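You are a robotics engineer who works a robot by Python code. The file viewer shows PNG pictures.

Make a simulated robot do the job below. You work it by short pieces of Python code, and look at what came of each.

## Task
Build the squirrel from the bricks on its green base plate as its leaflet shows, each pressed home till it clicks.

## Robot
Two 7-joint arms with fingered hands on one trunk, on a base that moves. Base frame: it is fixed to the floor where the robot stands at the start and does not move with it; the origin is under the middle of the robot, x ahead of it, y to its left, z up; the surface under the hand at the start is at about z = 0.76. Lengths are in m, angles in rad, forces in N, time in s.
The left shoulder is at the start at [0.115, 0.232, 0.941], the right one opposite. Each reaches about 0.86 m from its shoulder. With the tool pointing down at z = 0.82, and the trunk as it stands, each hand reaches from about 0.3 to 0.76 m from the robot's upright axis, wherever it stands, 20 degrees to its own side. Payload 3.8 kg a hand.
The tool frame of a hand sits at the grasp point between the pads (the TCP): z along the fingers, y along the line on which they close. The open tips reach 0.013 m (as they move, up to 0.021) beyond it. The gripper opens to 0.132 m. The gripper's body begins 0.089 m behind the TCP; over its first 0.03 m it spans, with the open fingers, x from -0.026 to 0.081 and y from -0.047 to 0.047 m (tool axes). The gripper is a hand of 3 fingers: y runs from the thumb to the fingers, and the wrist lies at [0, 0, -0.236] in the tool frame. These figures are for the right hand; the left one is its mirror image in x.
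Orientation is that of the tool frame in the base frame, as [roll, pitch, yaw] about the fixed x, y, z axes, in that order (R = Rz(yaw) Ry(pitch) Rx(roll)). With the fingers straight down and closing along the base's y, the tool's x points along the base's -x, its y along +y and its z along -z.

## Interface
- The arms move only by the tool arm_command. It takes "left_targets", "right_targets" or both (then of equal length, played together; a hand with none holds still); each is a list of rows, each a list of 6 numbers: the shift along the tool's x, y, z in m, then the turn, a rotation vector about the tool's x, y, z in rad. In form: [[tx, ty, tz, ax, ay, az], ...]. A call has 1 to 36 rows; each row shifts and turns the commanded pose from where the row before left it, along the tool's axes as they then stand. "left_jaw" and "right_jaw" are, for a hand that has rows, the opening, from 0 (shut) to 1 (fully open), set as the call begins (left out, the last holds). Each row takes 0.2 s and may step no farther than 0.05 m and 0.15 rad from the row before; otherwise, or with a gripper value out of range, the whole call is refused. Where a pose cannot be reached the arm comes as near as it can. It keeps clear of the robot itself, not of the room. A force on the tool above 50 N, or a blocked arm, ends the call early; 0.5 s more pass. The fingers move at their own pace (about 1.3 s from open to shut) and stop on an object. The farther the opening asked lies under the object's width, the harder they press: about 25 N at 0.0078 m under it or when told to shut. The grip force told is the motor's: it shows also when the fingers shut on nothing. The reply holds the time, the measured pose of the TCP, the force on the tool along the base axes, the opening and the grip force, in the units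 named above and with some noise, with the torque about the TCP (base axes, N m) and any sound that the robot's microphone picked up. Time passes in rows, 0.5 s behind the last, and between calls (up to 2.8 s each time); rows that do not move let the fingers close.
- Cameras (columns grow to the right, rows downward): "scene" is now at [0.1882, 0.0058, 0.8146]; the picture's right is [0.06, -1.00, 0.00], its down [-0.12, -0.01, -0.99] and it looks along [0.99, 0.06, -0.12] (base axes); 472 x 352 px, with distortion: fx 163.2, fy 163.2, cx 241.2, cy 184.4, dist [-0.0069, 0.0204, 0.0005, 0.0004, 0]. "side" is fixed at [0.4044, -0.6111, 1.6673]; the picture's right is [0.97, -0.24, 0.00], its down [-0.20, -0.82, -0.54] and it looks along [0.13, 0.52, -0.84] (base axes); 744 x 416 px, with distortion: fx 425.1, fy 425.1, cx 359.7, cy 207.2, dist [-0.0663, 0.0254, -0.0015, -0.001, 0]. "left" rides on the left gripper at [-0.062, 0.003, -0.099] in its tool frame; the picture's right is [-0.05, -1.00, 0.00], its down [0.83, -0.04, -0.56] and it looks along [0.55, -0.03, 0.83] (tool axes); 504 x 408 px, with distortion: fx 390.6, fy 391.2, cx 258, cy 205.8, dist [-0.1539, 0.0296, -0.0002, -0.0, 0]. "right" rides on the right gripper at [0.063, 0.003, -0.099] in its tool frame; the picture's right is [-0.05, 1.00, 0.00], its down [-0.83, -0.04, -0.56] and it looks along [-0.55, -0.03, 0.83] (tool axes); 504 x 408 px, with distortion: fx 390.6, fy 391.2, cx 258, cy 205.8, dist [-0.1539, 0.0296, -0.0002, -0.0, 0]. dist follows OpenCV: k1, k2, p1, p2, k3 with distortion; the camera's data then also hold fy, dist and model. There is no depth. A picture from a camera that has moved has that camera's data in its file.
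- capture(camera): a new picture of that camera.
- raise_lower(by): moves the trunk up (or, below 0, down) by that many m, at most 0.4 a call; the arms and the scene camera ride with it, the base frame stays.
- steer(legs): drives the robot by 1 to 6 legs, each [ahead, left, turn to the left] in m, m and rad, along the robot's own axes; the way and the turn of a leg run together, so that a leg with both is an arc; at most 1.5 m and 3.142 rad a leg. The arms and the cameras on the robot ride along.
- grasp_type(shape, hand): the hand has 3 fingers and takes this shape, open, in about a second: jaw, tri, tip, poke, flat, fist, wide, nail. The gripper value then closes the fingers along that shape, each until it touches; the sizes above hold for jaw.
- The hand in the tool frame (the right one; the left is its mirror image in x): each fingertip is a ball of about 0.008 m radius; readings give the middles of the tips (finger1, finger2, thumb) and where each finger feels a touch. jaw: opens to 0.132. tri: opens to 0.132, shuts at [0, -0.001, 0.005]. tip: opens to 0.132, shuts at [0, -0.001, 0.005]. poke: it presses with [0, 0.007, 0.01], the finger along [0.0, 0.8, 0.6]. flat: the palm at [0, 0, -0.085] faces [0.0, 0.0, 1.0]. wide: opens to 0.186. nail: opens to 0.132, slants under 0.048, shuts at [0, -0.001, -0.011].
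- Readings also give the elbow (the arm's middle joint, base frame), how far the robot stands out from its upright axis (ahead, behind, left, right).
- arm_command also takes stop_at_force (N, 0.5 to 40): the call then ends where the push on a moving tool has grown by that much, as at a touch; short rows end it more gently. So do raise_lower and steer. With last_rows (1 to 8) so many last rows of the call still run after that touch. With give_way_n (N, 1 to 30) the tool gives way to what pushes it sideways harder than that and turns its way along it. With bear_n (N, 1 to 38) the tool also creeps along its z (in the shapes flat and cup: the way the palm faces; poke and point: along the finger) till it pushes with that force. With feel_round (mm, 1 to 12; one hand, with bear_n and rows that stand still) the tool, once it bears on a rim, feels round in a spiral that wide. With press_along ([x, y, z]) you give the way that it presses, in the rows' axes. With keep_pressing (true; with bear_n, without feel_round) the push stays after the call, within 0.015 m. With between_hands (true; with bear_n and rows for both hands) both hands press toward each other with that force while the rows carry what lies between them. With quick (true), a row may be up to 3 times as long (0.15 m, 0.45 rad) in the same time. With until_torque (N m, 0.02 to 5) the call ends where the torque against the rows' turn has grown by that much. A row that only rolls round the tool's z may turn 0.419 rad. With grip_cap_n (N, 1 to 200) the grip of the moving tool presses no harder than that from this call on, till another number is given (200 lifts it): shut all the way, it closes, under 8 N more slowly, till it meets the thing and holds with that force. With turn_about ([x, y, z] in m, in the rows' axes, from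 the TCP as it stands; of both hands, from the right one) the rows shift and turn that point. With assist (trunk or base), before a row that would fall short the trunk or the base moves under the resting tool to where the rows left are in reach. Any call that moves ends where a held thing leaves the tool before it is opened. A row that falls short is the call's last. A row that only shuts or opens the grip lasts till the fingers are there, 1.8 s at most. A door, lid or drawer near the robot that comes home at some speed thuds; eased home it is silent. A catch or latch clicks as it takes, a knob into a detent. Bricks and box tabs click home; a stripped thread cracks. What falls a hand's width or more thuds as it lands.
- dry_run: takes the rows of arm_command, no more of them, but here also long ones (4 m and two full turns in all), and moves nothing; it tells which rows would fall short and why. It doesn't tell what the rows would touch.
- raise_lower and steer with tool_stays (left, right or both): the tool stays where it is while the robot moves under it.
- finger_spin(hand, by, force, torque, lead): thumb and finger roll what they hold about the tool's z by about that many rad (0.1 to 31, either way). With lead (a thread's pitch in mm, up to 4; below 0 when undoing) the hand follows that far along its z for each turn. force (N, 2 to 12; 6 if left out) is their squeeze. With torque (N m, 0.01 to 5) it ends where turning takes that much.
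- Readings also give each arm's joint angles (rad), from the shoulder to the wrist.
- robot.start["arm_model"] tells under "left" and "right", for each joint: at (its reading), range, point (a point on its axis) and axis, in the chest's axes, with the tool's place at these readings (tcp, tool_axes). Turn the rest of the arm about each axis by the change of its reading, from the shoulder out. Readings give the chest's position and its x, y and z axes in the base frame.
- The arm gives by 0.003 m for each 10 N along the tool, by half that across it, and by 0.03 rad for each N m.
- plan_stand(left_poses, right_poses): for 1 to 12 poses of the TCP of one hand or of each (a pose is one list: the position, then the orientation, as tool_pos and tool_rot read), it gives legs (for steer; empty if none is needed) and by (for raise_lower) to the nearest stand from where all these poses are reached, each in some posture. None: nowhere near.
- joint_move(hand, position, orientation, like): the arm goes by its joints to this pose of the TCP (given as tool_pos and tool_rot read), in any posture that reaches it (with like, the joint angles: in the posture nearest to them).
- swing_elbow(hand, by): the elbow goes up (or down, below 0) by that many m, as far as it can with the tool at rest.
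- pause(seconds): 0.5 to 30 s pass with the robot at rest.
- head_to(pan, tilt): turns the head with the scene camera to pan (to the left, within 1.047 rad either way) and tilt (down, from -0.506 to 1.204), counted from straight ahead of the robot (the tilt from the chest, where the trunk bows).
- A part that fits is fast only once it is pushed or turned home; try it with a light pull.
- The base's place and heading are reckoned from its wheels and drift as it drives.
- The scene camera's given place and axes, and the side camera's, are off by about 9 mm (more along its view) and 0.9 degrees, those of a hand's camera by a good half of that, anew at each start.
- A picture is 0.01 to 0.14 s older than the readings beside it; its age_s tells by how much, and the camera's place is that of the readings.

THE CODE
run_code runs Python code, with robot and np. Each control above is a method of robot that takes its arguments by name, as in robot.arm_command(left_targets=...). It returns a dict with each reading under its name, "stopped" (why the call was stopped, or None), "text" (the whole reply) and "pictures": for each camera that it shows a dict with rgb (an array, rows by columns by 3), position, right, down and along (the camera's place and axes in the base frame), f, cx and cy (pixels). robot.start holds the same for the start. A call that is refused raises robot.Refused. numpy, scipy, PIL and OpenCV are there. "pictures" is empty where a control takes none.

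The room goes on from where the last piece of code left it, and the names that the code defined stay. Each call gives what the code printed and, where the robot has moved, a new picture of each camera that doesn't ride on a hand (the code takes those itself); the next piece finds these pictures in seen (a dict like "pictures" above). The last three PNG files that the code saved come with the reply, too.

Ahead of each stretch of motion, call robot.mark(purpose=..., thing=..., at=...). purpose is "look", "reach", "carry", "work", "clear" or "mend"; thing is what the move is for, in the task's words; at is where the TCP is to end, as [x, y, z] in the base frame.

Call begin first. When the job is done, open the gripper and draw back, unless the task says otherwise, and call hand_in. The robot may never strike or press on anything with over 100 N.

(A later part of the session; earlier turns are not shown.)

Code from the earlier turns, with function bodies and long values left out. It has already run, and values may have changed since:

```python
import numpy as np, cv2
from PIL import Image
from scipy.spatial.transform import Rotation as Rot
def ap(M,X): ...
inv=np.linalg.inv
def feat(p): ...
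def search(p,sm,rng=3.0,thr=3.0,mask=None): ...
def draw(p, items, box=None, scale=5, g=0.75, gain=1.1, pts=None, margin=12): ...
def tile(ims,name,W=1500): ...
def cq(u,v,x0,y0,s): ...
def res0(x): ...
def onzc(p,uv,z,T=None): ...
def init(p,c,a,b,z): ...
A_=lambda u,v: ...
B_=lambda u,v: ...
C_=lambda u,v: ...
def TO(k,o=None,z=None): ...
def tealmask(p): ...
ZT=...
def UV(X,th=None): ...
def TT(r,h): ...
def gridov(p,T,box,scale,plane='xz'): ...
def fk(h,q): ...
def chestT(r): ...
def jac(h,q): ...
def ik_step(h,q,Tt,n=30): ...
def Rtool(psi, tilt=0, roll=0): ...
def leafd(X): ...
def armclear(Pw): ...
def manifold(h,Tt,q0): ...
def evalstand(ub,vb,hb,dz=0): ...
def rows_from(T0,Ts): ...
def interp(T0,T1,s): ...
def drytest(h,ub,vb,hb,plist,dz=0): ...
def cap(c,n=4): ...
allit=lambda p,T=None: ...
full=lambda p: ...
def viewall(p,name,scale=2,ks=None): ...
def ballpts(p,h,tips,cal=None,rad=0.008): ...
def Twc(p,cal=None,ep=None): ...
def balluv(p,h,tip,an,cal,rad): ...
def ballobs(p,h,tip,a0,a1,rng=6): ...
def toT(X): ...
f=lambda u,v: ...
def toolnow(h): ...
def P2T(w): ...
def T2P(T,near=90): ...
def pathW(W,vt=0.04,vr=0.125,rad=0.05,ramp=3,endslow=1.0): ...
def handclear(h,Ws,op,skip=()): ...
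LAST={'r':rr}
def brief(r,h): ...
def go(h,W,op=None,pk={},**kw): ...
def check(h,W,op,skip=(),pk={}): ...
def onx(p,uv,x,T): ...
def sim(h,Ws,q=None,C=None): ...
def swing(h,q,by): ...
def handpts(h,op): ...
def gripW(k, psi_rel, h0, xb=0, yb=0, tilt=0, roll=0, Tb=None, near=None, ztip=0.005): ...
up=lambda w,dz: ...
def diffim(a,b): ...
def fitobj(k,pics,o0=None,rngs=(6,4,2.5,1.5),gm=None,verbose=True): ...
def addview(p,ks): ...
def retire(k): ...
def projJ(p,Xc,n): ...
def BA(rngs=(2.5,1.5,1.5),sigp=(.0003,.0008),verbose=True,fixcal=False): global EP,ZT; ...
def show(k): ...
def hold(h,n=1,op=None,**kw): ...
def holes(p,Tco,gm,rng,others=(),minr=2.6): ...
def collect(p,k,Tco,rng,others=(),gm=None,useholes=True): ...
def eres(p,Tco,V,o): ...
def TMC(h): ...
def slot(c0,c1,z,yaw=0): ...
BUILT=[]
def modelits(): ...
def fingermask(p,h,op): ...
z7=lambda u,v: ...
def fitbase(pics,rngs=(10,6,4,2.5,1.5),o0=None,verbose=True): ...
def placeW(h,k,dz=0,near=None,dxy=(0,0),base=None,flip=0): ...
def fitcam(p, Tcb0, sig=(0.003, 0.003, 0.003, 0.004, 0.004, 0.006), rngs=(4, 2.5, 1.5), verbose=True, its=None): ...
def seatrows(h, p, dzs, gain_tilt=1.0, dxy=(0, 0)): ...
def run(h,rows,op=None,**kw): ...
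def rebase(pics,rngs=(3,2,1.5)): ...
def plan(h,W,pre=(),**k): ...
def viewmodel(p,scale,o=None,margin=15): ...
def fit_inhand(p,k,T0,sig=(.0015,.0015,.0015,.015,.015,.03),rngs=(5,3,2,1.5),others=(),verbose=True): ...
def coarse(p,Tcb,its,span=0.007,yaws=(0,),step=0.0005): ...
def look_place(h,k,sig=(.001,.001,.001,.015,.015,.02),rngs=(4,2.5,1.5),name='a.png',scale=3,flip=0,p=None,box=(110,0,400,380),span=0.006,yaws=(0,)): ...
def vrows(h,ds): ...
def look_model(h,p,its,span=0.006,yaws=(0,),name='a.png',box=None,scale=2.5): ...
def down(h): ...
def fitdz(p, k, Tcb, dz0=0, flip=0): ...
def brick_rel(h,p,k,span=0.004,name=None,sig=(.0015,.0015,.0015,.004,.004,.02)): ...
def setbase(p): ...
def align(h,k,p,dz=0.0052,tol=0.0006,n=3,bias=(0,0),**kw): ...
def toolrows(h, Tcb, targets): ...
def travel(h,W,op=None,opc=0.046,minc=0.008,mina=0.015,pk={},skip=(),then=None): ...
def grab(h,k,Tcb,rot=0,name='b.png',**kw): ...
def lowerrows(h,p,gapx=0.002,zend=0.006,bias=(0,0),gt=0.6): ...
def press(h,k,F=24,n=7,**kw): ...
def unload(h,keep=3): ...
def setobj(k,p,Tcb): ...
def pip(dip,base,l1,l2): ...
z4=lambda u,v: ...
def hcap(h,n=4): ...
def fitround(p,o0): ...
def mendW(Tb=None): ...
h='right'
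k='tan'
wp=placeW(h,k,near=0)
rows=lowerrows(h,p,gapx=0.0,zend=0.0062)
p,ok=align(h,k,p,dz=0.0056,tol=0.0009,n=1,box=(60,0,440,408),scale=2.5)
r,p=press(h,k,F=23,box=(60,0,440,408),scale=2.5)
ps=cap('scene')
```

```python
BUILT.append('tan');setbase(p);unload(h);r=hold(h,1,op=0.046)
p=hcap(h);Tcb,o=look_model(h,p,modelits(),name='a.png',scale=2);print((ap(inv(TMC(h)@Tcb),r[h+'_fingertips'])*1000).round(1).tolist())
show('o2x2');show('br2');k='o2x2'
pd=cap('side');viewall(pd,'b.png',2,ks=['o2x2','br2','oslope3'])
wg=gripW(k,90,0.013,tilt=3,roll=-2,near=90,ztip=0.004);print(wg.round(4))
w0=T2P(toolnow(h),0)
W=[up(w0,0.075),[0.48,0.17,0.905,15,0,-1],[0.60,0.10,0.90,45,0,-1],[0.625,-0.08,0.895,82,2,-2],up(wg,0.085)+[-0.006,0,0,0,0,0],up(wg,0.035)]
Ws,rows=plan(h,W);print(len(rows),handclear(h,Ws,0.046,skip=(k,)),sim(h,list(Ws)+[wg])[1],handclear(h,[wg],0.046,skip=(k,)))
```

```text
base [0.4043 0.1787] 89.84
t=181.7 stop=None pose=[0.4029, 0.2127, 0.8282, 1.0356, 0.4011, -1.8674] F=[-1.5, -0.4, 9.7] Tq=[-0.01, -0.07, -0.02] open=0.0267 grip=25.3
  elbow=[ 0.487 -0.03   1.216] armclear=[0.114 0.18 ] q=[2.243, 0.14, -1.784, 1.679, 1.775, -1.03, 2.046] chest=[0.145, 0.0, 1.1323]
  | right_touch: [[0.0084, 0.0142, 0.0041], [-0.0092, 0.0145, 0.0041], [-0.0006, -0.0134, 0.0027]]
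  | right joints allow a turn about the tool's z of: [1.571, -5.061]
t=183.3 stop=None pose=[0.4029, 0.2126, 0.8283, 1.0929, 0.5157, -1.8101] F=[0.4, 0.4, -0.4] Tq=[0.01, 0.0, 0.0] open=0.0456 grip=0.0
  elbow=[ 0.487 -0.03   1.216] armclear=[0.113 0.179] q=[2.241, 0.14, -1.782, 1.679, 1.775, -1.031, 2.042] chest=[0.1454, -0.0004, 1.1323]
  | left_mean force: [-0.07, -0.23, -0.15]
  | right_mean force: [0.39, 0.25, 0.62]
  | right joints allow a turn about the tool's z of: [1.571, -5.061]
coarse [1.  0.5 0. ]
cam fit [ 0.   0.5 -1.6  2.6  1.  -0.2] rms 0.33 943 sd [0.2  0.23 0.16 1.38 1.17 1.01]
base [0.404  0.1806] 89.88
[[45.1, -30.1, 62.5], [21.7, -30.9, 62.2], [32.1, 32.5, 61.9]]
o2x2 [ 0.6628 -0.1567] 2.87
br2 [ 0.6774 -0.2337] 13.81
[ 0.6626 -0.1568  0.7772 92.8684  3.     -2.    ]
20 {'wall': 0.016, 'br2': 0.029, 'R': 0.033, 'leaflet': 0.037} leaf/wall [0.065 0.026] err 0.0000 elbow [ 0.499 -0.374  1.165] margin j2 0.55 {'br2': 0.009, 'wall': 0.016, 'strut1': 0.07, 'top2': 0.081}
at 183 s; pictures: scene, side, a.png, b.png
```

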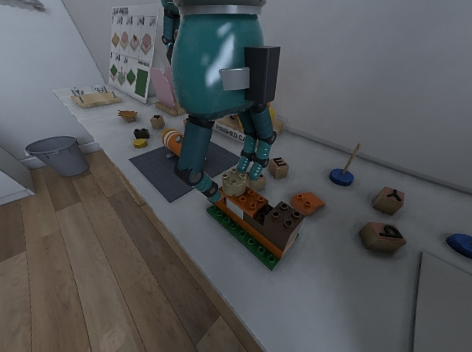

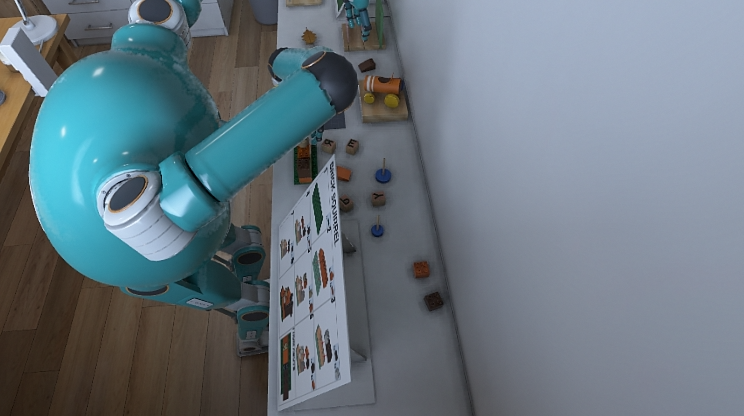

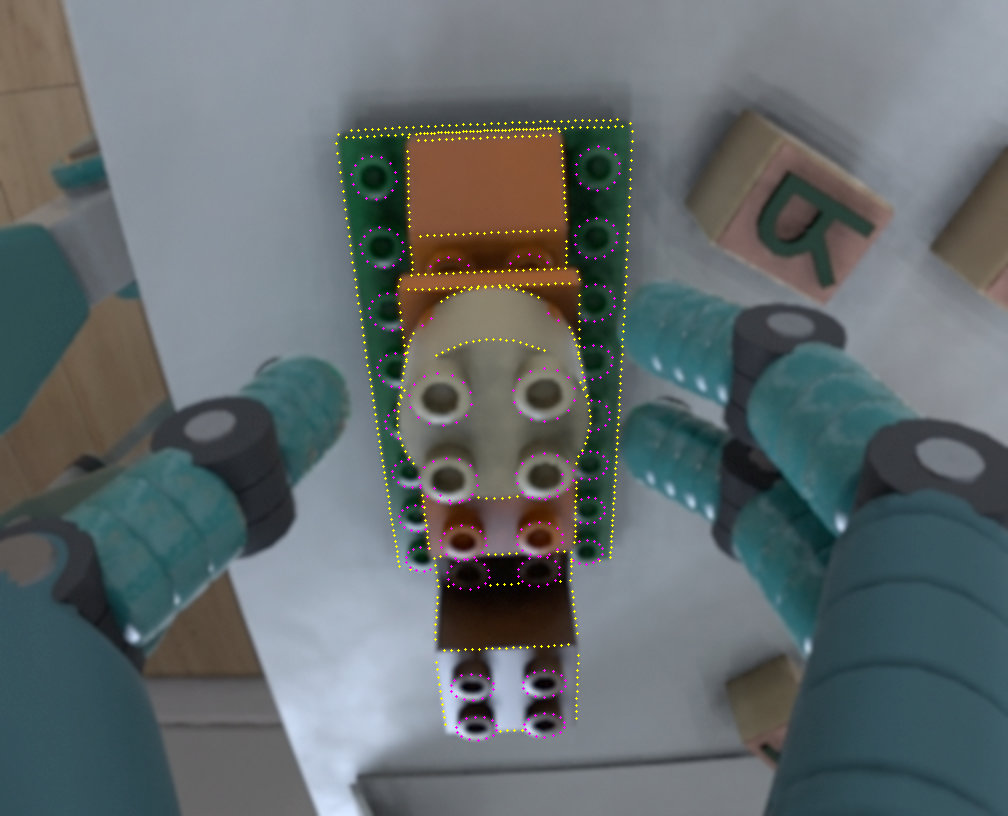

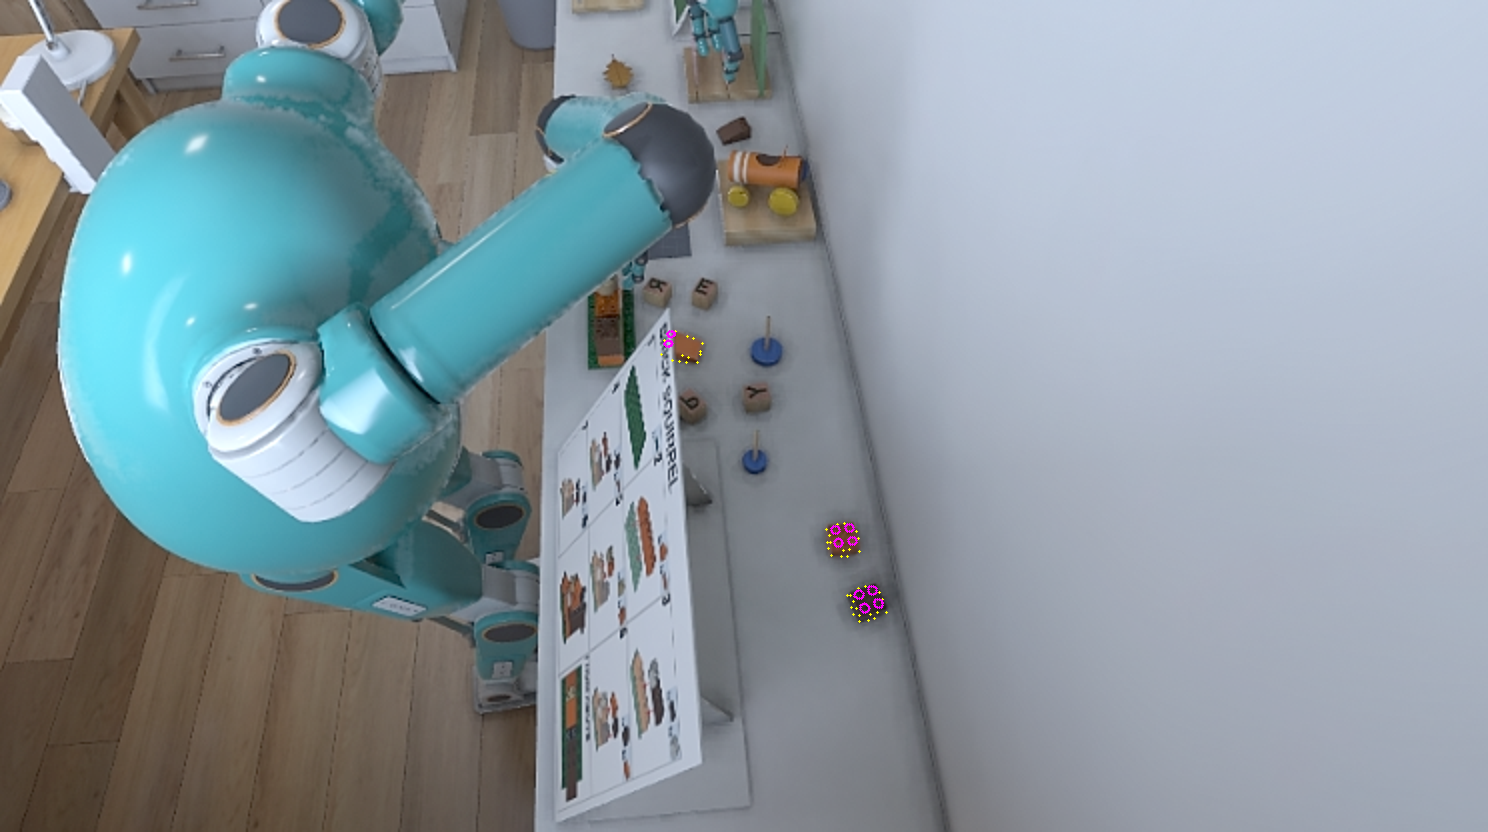

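```python
setbase(p)
robot.mark(purpose='reach',thing='orange 2x2 brick',at=[round(float(x),3) for x in P2T(wg)[:3,3]])
r=travel(h,W,op=None,skip=(k,),then=wg,pk=dict(endslow=1.2))
p=hcap(h);Tcb=brick_rel(h,p,k,name='a.png',span=0.006);setobj(k,p,Tcb);print((Twc(p)@Tcb)[2,3])
ps=cap('scene');o=fitbase([ps],rngs=(4,3,2,1.5));Image.fromarray(viewmodel(ps,4,o)).save('b.png')
```

```text
base [0.404  0.1806] 89.88
20 rows {'wall': 0.016, 'br2': 0.029, 'R': 0.033, 'leaflet': 0.037} leaf/wall [0.065 0.026] err 0.0000 elbow [ 0.499 -0.374  1.165] margin j2 0.55 | every row is in reach
t=187.7 stop=None pose=[0.6646, -0.1575, 0.8077, 92.938, 2.7502, -1.982] F=[0.0, -0.1, -0.2] Tq=[0.01, -0.02, 0.0] open=0.0456 grip=0.1
  elbow=[ 0.491 -0.383  1.18 ] armclear=[0.079 0.025] q=[1.792, 1.216, -1.768, 1.752, 1.623, -1.033, -0.572] chest=[0.1433, -0.0011, 1.135]
  | right joints allow a turn about the tool's z of: [3.491, -2.443]
cam fit [-0.3 -0.1  0.9 -1.2 -0.6 16.2] rms 0.14 206 sd [0.61 0.62 0.65 3.86 3.73 7.25]
tips in brick [[-12.0, 30.1, 41.7], [11.7, 31.8, 44.1], [0.9, -31.6, 43.6]]
o2x2 [ 0.6648 -0.157 ] 2.09
0.7594330195202693
base from ['scene'] [0.4044 0.1795] 89.93 rms 0.24 295
at 188 s; pictures: scene, side, a.png, b.png
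```

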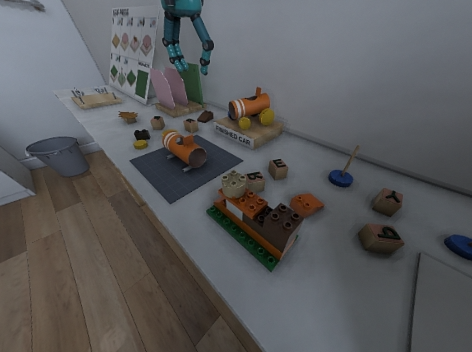

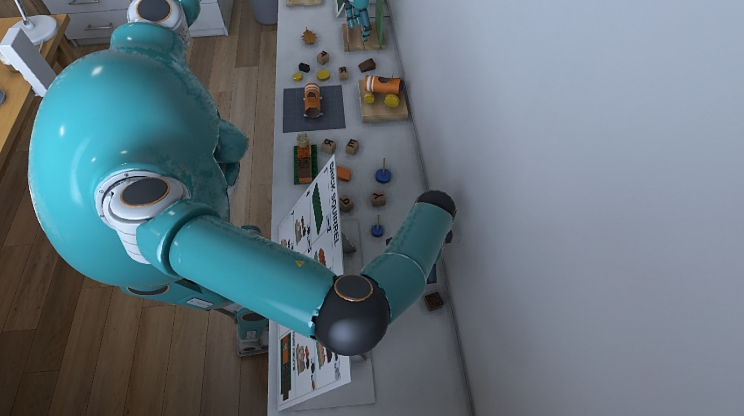

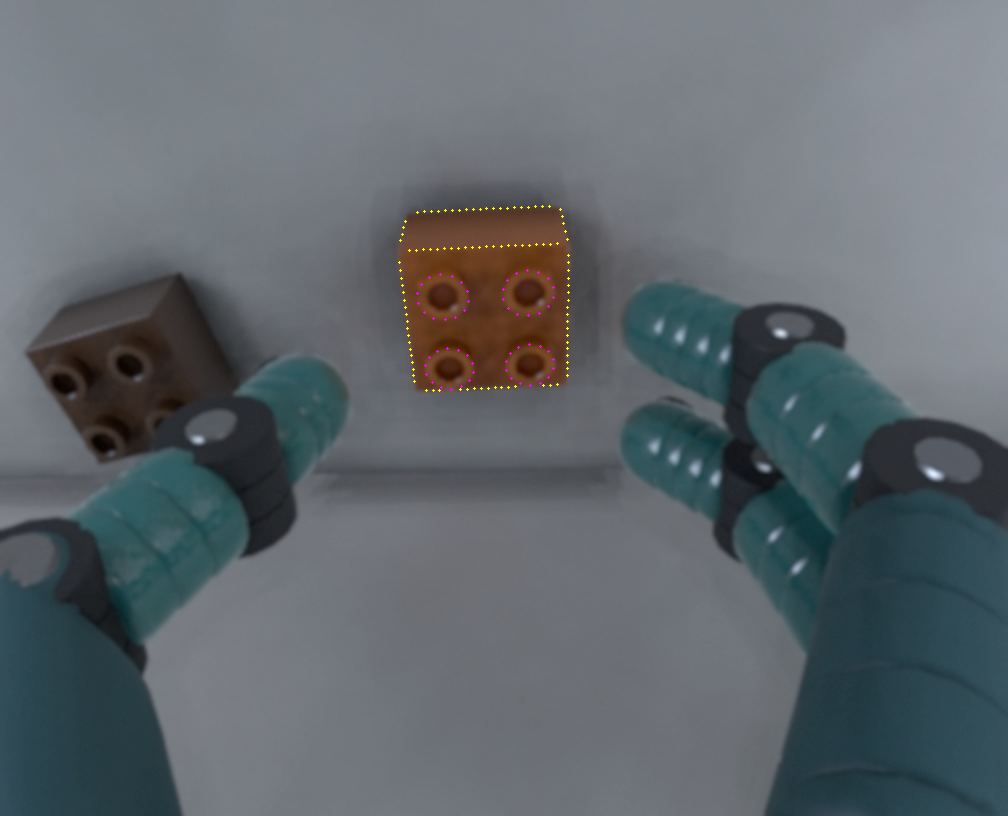

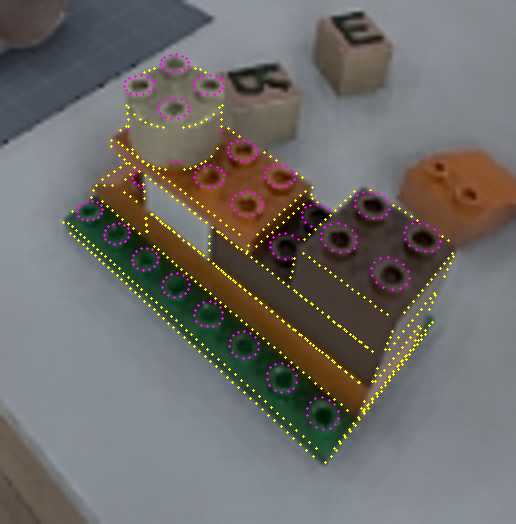

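```python
T2=brick_rel(h,p,'br2');setobj('br2',p,T2)
wg=gripW(k,90,0.0132,tilt=3,roll=-1.5,near=90,ztip=0.004)
r=travel(h,[wg],skip=(k,),minc=0.006,pk=dict(endslow=1.3))
p=hcap(h);Tcb=brick_rel(h,p,k,name='a.png')
tips=ap(inv(TMC(h)@Tcb),LAST['r'][h+'_fingertips'])
if 0.0105<tips[:,2].mean()<0.015 and abs(tips[:,0].mean())<0.0022:
    p=grab(h,k,Tcb,rot=np.pi)
    print(placeW(h,k,near=0).round(3))
```

```text
cam fit [-0.3 -0.   0.5  1.2  0.   0.6] rms 0.22 131 sd [0.78 0.89 1.   3.89 3.55 8.23]
tips in brick [[-2.2, 111.4, 41.7], [21.3, 108.1, 44.2], [-2.1, 48.2, 43.2]]
br2 [ 0.6803 -0.2353] 13.78
4 rows {'br2': 0.011, 'wall': 0.013, 'strut1': 0.07, 'top2': 0.082} leaf/wall [0.065 0.023] err 0.0000 elbow [ 0.5   -0.372  1.164] margin j4 0.77 | every row is in reach
t=188.7 stop=None pose=[0.6629, -0.1564, 0.779, 92.4224, 3.1513, -1.6955] F=[0.1, -0.8, 0.3] Tq=[-0.02, 0.02, -0.02] open=0.0456 grip=0.1
  elbow=[ 0.499 -0.372  1.163] armclear=[0.064 0.026] q=[1.74, 1.178, -1.778, 1.723, 1.569, -0.988, -0.541] chest=[0.1434, -0.0011, 1.135]
  | right joints allow a turn about the tool's z of: [3.491, -2.443]
cam fit [ 0.1 -0.5  0.7 -0.9  0.1  4.6] rms 0.23 207 sd [0.48 0.51 0.44 3.77 3.67 5.68]
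tips in brick [[-11.3, 29.6, 11.1], [12.4, 31.1, 13.7], [1.3, -32.3, 13.2]]
t=190.0 stop=None pose=[0.663, -0.1565, 0.7793, 92.3078, 3.094, -1.5809] F=[0.1, -0.7, -0.1] Tq=[0.01, -0.02, -0.01] open=0.0261 grip=24.6
  elbow=[ 0.496 -0.375  1.164] armclear=[0.064 0.026] q=[1.74, 1.178, -1.778, 1.724, 1.569, -0.988, -0.539] chest=[0.1435, -0.0012, 1.135]
  | left_mean force: [0.01, 0.0, 0.03]
  | right_mean force: [-0.14, -0.35, -0.01]
  | right_touch: [[0.0109, 0.0156, 0.0047], [-0.0118, 0.0161, 0.005], [0.0004, -0.0157, 0.0046]]
  | right joints allow a turn about the tool's z of: [3.491, -2.443]
in hand o2x2 shift mm [ 0.65 -0.06  0.75] turn deg [-0.09  0.55  2.27] rms 0.19 197
tips in brick [[10.6, -22.7, 11.9], [-13.7, -21.7, 12.2], [0.6, 20.8, 12.5]]
[ 0.405  0.18   0.828 -1.798  2.513 -1.381]
at 190 s; pictures: scene, side, a.png, b.png
```

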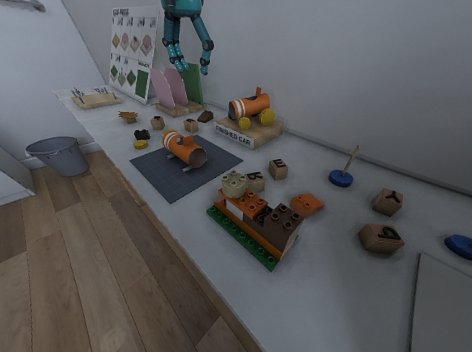

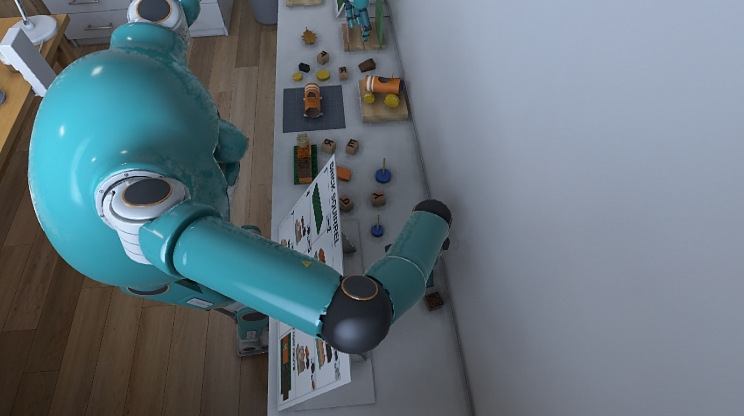

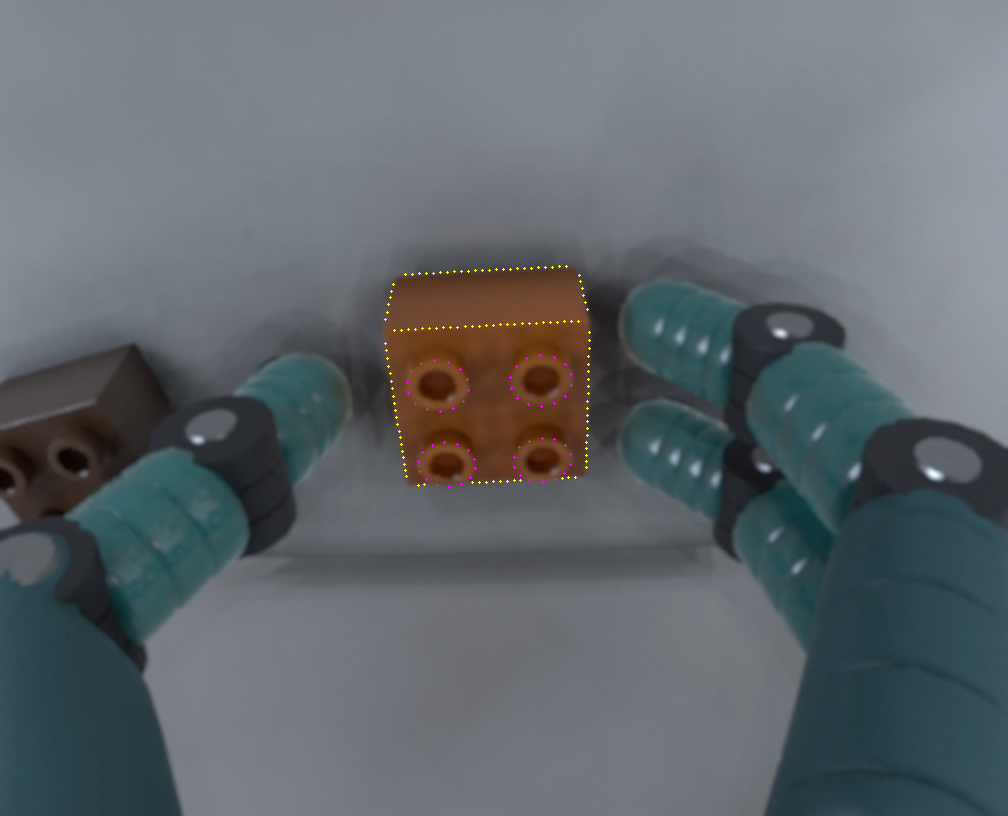

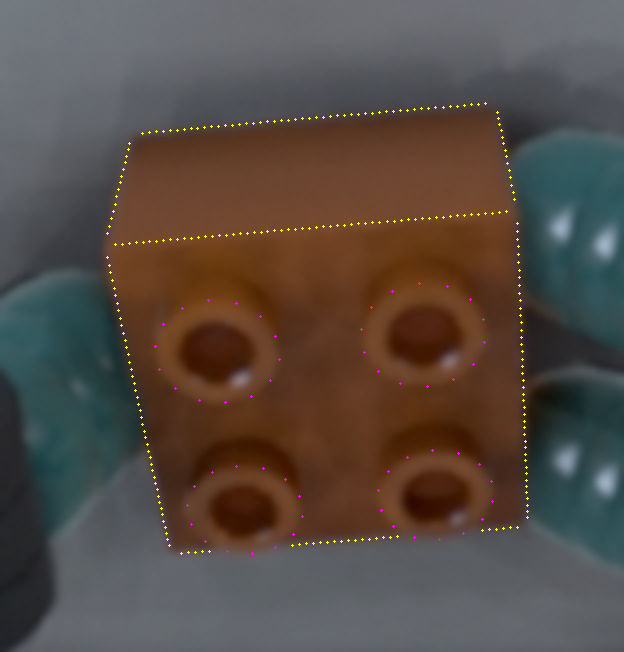

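```python
wp=placeW(h,k,near=0);wph=placeW(h,k,dz=0.027,dxy=(-0.003,0),near=0)
robot.mark(purpose='carry',thing='orange 2x2 brick',at=[round(float(x),3) for x in P2T(wp)[:3,3]])
W=[[0.65,-0.15,0.885,90,3,-1.5],[0.622,-0.06,0.897,78,3,-1.5],[0.60,0.10,0.90,42,3,-1.5],[0.47,0.165,0.90,8,2.5,-1.5],up(wph,0.035),wph]
r=travel(h,W,opc=0.027,pk=dict(pre=(0.006,),endslow=1.3),then=wp)
p=look_place(h,k,box=(60,0,440,408),scale=2.5);setbase(p)
```

```text
21 rows {'wall': 0.015, 'br2': 0.019, 'leaflet': 0.033, 'stick1': 0.049} leaf/wall [0.067 0.025] err 0.0000 elbow [ 0.502 -0.051  1.208] margin j2 0.61 | every row is in reach
t=194.6 stop=None pose=[0.4049, 0.1813, 0.8528, -1.8865, 2.8075, -0.8361] F=[0.9, -0.6, -0.7] Tq=[-0.03, 0.0, -0.02] open=0.0261 grip=24.3
  elbow=[ 0.501 -0.057  1.219] armclear=[0.111 0.163] q=[2.231, 0.251, -1.7, 1.787, 1.778, -1.15, 2.1] chest=[0.1454, -0.001, 1.129]
  | right_touch: [[0.0113, 0.0144, 0.0046], [-0.0117, 0.0165, 0.0053], [0.0003, -0.0155, 0.0035]]
  | right joints allow a turn about the tool's z of: [1.571, -5.061]
in hand o2x2 shift mm [ 0.15 -0.26  0.91] turn deg [-0.05 -0.32 -0.34] rms 0.2 194
coarse [0. 1. 0.]
cam fit [ 0.2 -0.   0.5  0.8 -0.9  0.6] rms 0.33 520 sd [0.25 0.38 0.25 2.31 1.44 1.37]
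OFF SEAT mm [ 1.2  -0.05 26.23] deg [ 0.41  0.08 -0.35]
base [0.4031 0.1804] 89.82
at 195 s; pictures: scene, side, a.png
```

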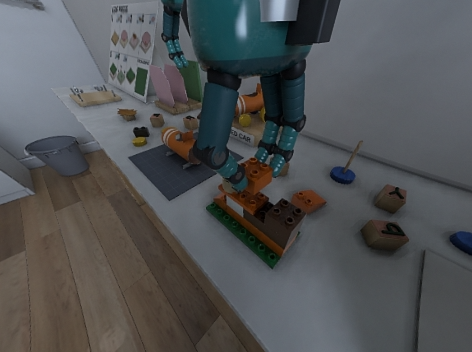

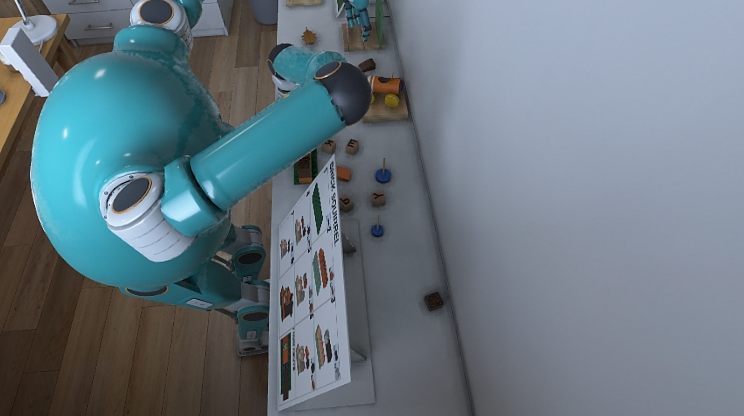

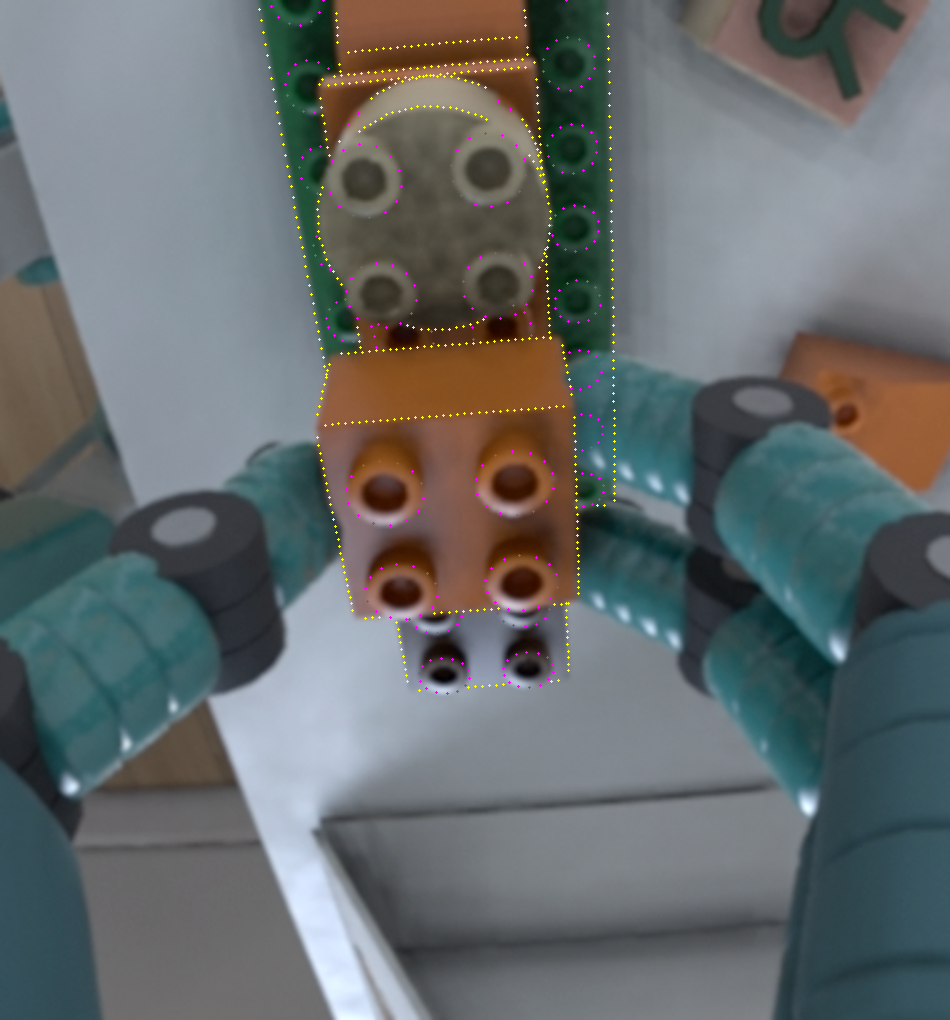

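```python
def lower2(h,p,prof,gt=0.6,bias=(0,0)):
    A=inv(p['Tcb'])@inv(TMC(h));return rows_from(A,[seatrows(h,p,[(z,fr)],gain_tilt=gt,dxy=(bias[0]+g,bias[1]))[2] for z,fr,g in prof])
rows=lower2(h,p,[(0.0245,.7,-.0028),(0.021,1,-.0028),(0.015,1,-.0028),(0.0095,1,-.002),(0.0072,1,-.001),(0.0064,1,-.0002)]);r=run(h,rows)
p=look_place(h,k,box=(60,0,440,408),scale=2.5,span=0.003)
```

```text
t=196.3 stop=None pose=[0.4051, 0.1771, 0.8334, -1.7719, 2.8075, -1.5809] F=[0.2, -0.1, 0.5] Tq=[0.0, 0.02, -0.03] open=0.0261 grip=25.3
  elbow=[ 0.507 -0.053  1.209] armclear=[0.098 0.163] q=[2.203, 0.23, -1.733, 1.787, 1.728, -1.126, 2.126] chest=[0.1454, -0.001, 1.129]
  | right_touch: [[0.0111, 0.0159, 0.0048], [-0.0126, 0.0167, 0.0048], [0.0, -0.0158, 0.0045]]
  | right joints allow a turn about the tool's z of: [0.873, -5.061]
in hand o2x2 shift mm [0.08 0.01 0.28] turn deg [0.03 0.32 0.22] rms 0.21 176
coarse [0.5 0.5 0. ]
cam fit [ 0.1 -0.1  0.4  1.6  1.5 -1.1] rms 0.31 569 sd [0.19 0.28 0.16 1.85 1.27 1.2 ]
OFF SEAT mm [-0.79 -0.69  5.35] deg [-0.27  0.35 -0.14]
at 196 s; pictures: scene, side, a.png
```

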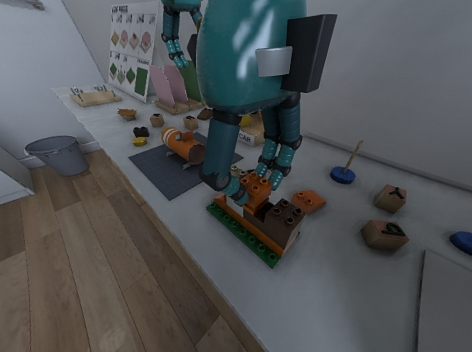

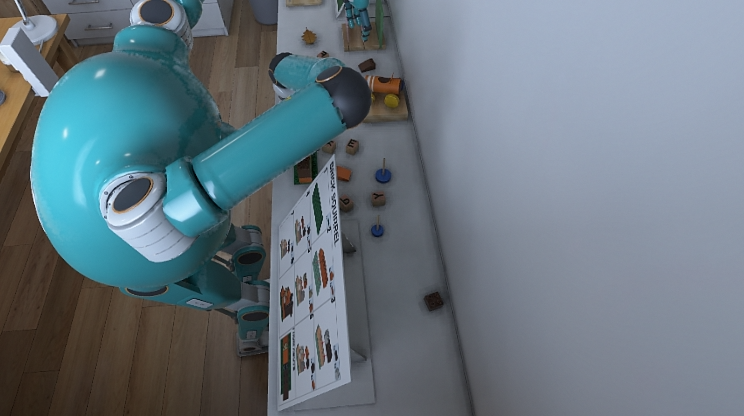

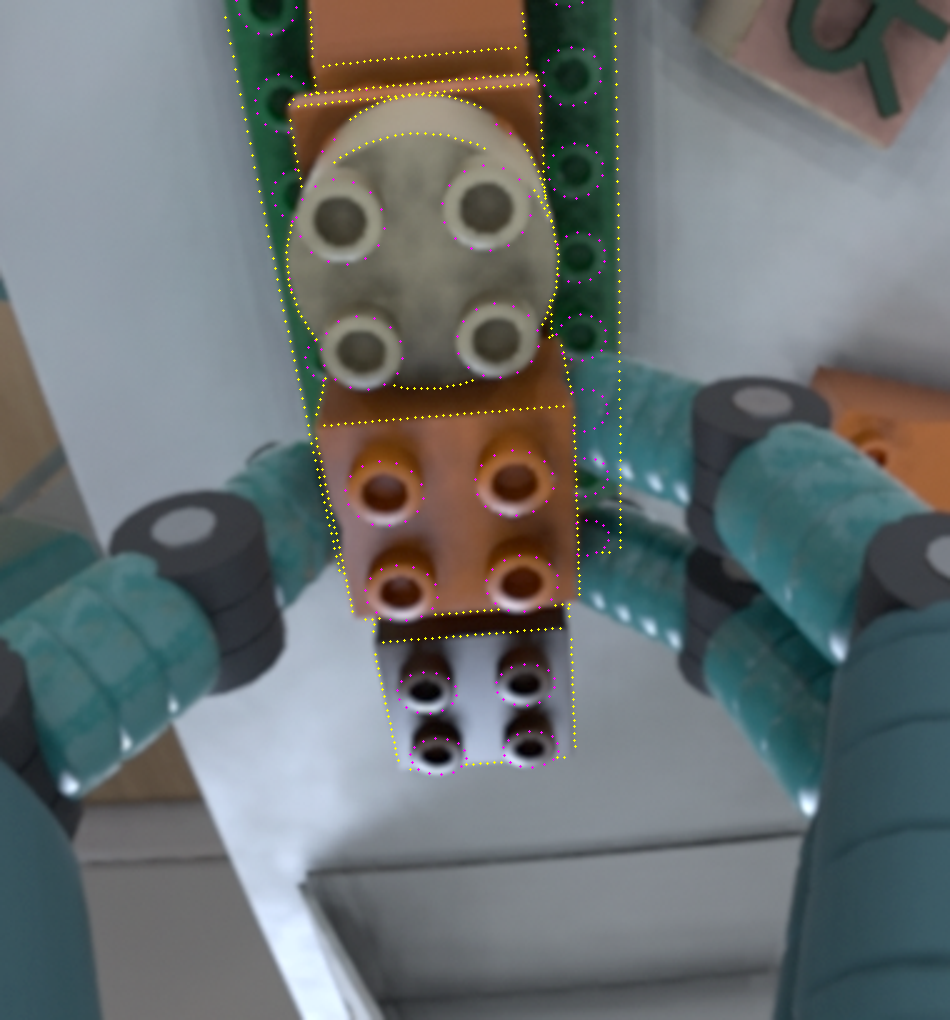

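```python
p,ok=align(h,k,p,dz=0.0054,tol=0.0008,n=1,name=None);print(ok)
if np.hypot(*p['e'][:2])<0.0011:
    robot.mark(purpose='work',thing='orange 2x2 brick',at=[round(float(x),3) for x in P2T(wp)[:3,3]])
    r,p=press(h,k,F=24,box=(60,0,440,408),scale=2.5)
    ps=cap('scene');Image.fromarray(ps['rgb'][130:280,190:320].astype(np.uint8)).resize((780,900),Image.BICUBIC).save('b.png')
```

```text
F [-0.2, -0.8, 0.4] None
in hand o2x2 shift mm [ 0.01 -0.01  0.02] turn deg [-0.07  0.06  0.02] rms 0.21 175
coarse [ 0.  -0.5  0. ]
cam fit [-0.   0.7 -2.   2.3  2.4  0.5] rms 0.33 564 sd [0.2  0.28 0.16 1.87 1.32 1.21]
OFF SEAT mm [-1.05 -0.96  5.06] deg [-0.3   0.4  -0.14]
False
at 197 s; pictures: scene, side
```

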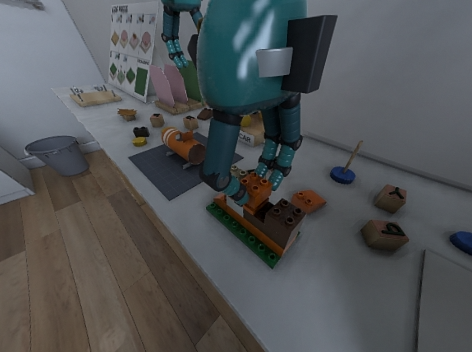

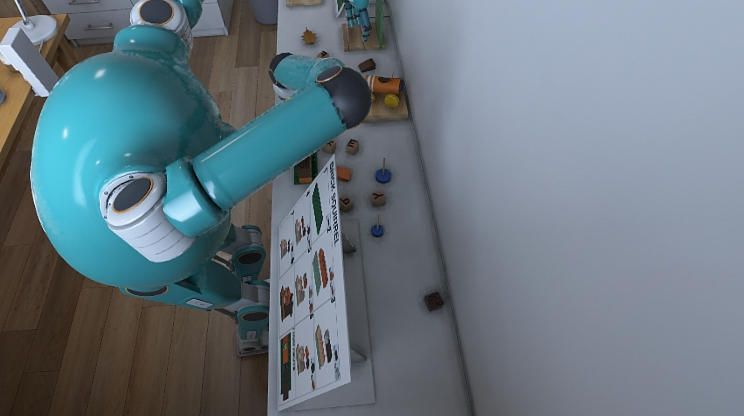

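```python
p,ok=align(h,k,p,dz=0.0054,tol=0.0008,n=1,name=None);print(ok)
if np.hypot(*p['e'][:2])<0.0011:
    robot.mark(purpose='work',thing='orange 2x2 brick',at=[round(float(x),3) for x in P2T(wp)[:3,3]])
    r,p=press(h,k,F=24,box=(60,0,440,408),scale=2.5)
    ps=cap('scene');Image.fromarray(ps['rgb'][130:280,190:320].astype(np.uint8)).resize((780,900),Image.BICUBIC).save('b.png')
```

```text
F [-0.4, 0.1, 0.2] None
in hand o2x2 shift mm [ 0.03 -0.01  0.03] turn deg [-0.07  0.03 -0.03] rms 0.2 180
coarse [-1.5  0.   0. ]
cam fit [ 0.2  0.7 -1.7  0.7  1.4 -2. ] rms 0.31 561 sd [0.19 0.29 0.16 1.87 1.26 1.19]
OFF SEAT mm [-0.64  0.65  6.21] deg [-0.04  0.07  0.33]
True
t=198.7 stop=None pose=[0.404, 0.1782, 0.8307, -1.3708, 2.4064, -1.5236] F=[0.7, -4.2, 23.5] Tq=[-0.05, -0.08, 0.0] open=0.0281 grip=25.1
  elbow=[ 0.505 -0.053  1.206] armclear=[0.095 0.161] q=[2.194, 0.229, -1.733, 1.789, 1.716, -1.119, 2.124] chest=[0.1459, -0.0013, 1.1291]
  | left_mean force: [-0.03, -0.12, -0.07]
  | right_mean force: [-0.36, -2.39, 18.14]
  | right_touch: [[0.011, 0.0147, 0.0036], [-0.0115, 0.0168, 0.0044], [0.0001, -0.0157, 0.0026]]
  | right joints allow a turn about the tool's z of: [0.873, -5.061]
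in hand o2x2 shift mm [-0.05  0.04  1.98] turn deg [-0.66  0.37 -0.2 ] rms 0.2 182
coarse [-1.5 -0.5  0. ]
cam fit [ 0.1  0.  -1.4 -0.9  1.   0.1] rms 0.34 566 sd [0.18 0.27 0.15 1.81 1.27 1.17]
OFF SEAT mm [-0.45  0.73  4.1 ] deg [-0.91  0.26  0.11]
tips in brick [[10.4, -21.1, 10.2], [-13.5, -21.4, 9.6], [-0.6, 19.6, 10.0]]
at 199 s; pictures: scene, side, a.png, b.png
```

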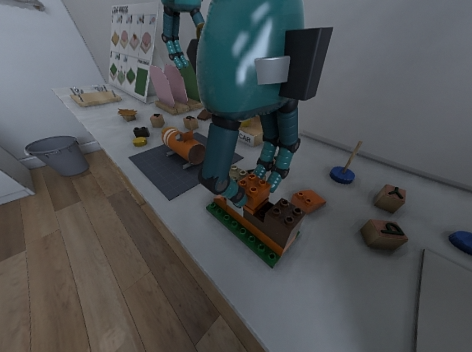

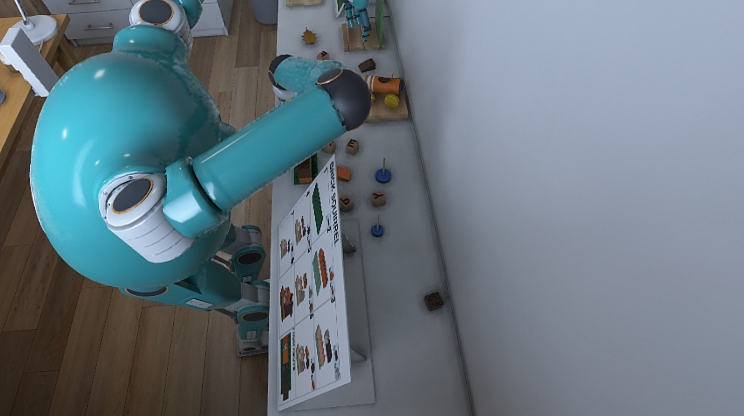

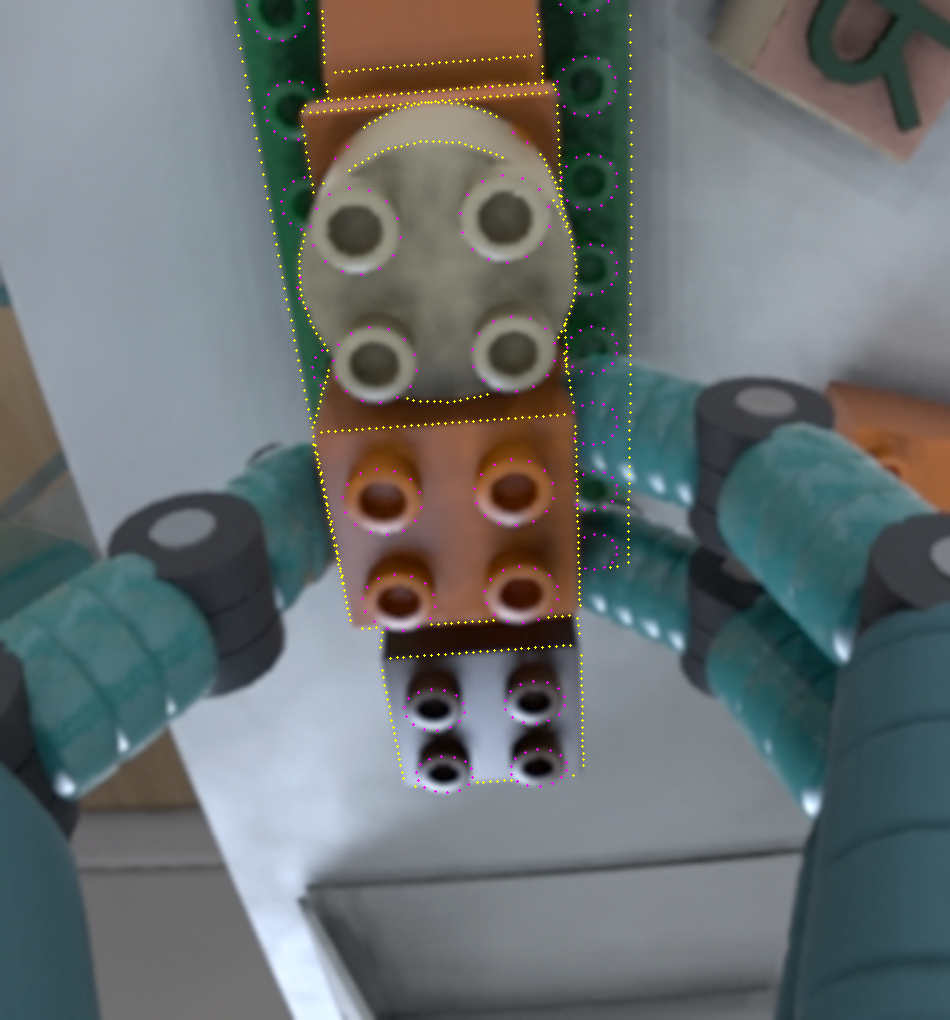

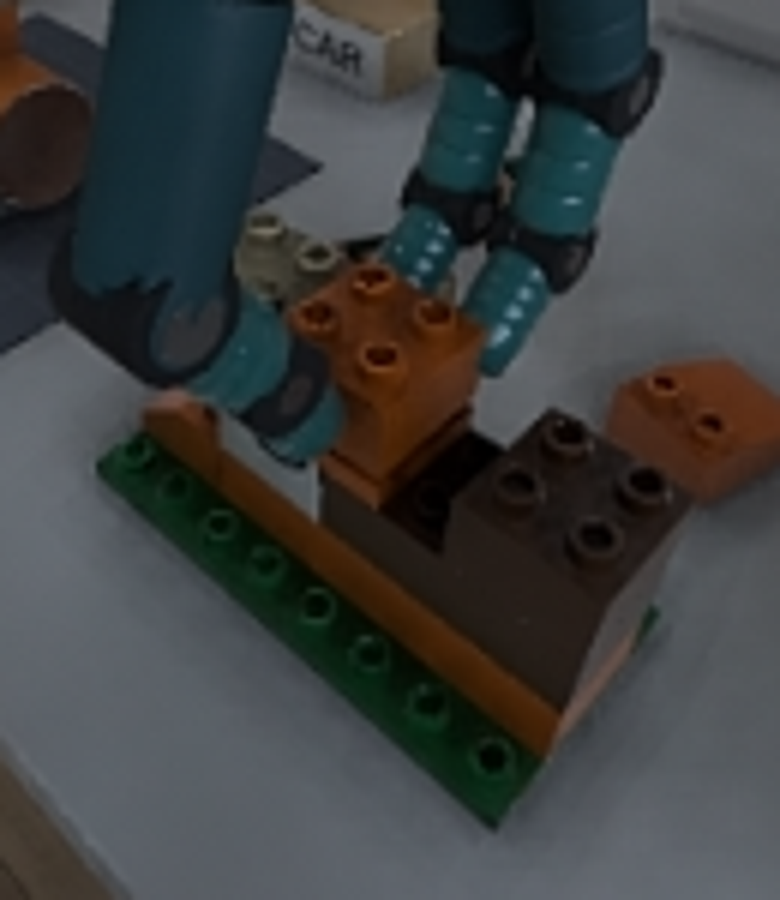

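```python
A=inv(p['Tcb'])@inv(TMC(h));Rl=A[:3,:3].T
rows=[list(Rl@[0,0,0.006])+[0,0,0],list(Rl@[0,0,0.0042])+[0,0,0],list(Rl@[0.0002,-0.0008,0])+list(Rl@[0.004,0,0])]
r=run(h,rows);p=look_place(h,k,box=(60,0,440,408),scale=2.5,span=0.003,sig=(.002,.002,.002,.02,.02,.02))
```

```text
t=199.5 stop=None pose=[0.4038, 0.1784, 0.8298, -1.2562, 2.4637, -1.2372] F=[0.3, -0.2, -0.9] Tq=[0.0, 0.01, 0.0] open=0.0277 grip=25.4
  elbow=[ 0.508 -0.053  1.204] armclear=[0.094 0.16 ] q=[2.192, 0.232, -1.731, 1.789, 1.717, -1.124, 2.119] chest=[0.1462, -0.0006, 1.1283]
  | right_touch: [[0.0106, 0.0157, 0.0052], [-0.0115, 0.0162, 0.0047], [-0.0004, -0.0169, 0.0038]]
  | right joints allow a turn about the tool's z of: [0.873, -5.061]
  | heard: click
in hand o2x2 shift mm [-0.1  -0.08 -1.49] turn deg [ 0.44 -0.29  0.17] rms 0.27 176
coarse [-1.  -1.5  0. ]
cam fit [ 0.7  2.1 -3.3  8.2 -3.6 -3.5] rms 0.33 593 sd [0.18 0.25 0.14 1.78 1.23 1.14]
OFF SEAT mm [-0.47 -0.07 -0.17] deg [-0.6   0.56  0.34]
at 200 s; pictures: scene, side, a.png
```

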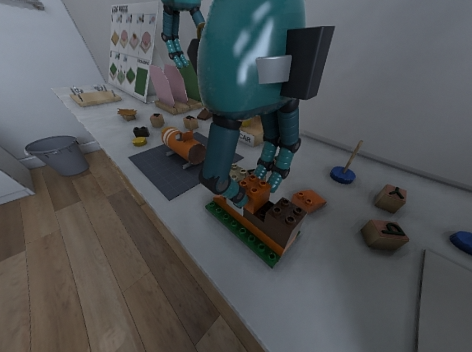

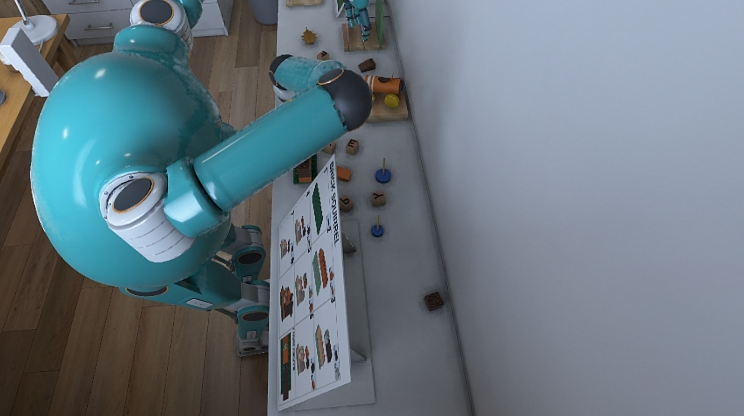

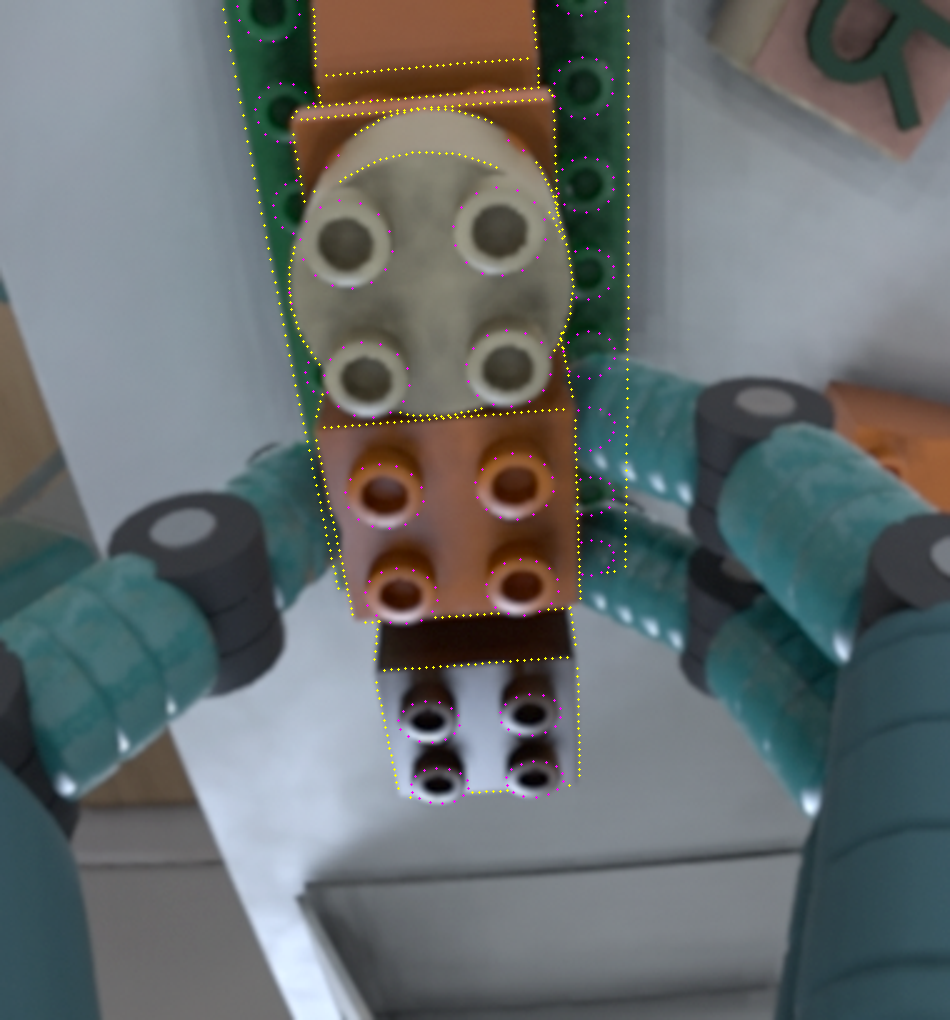

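```python
Tw=Twc(p)@p['Tcb'];print(Tw[2,3]-ZT, np.degrees(Rot.from_matrix(Tw[:3,:3]).as_euler('xyz')))
ps=cap('scene');Image.fromarray(ps['rgb'][130:280,190:320].astype(np.uint8)).resize((780,900),Image.BICUBIC).save('b.png')
```

```text
0.0032614157415595812 [ 0.25333057 -0.48824467 80.83237427]
at 200 s; pictures: b.png
```

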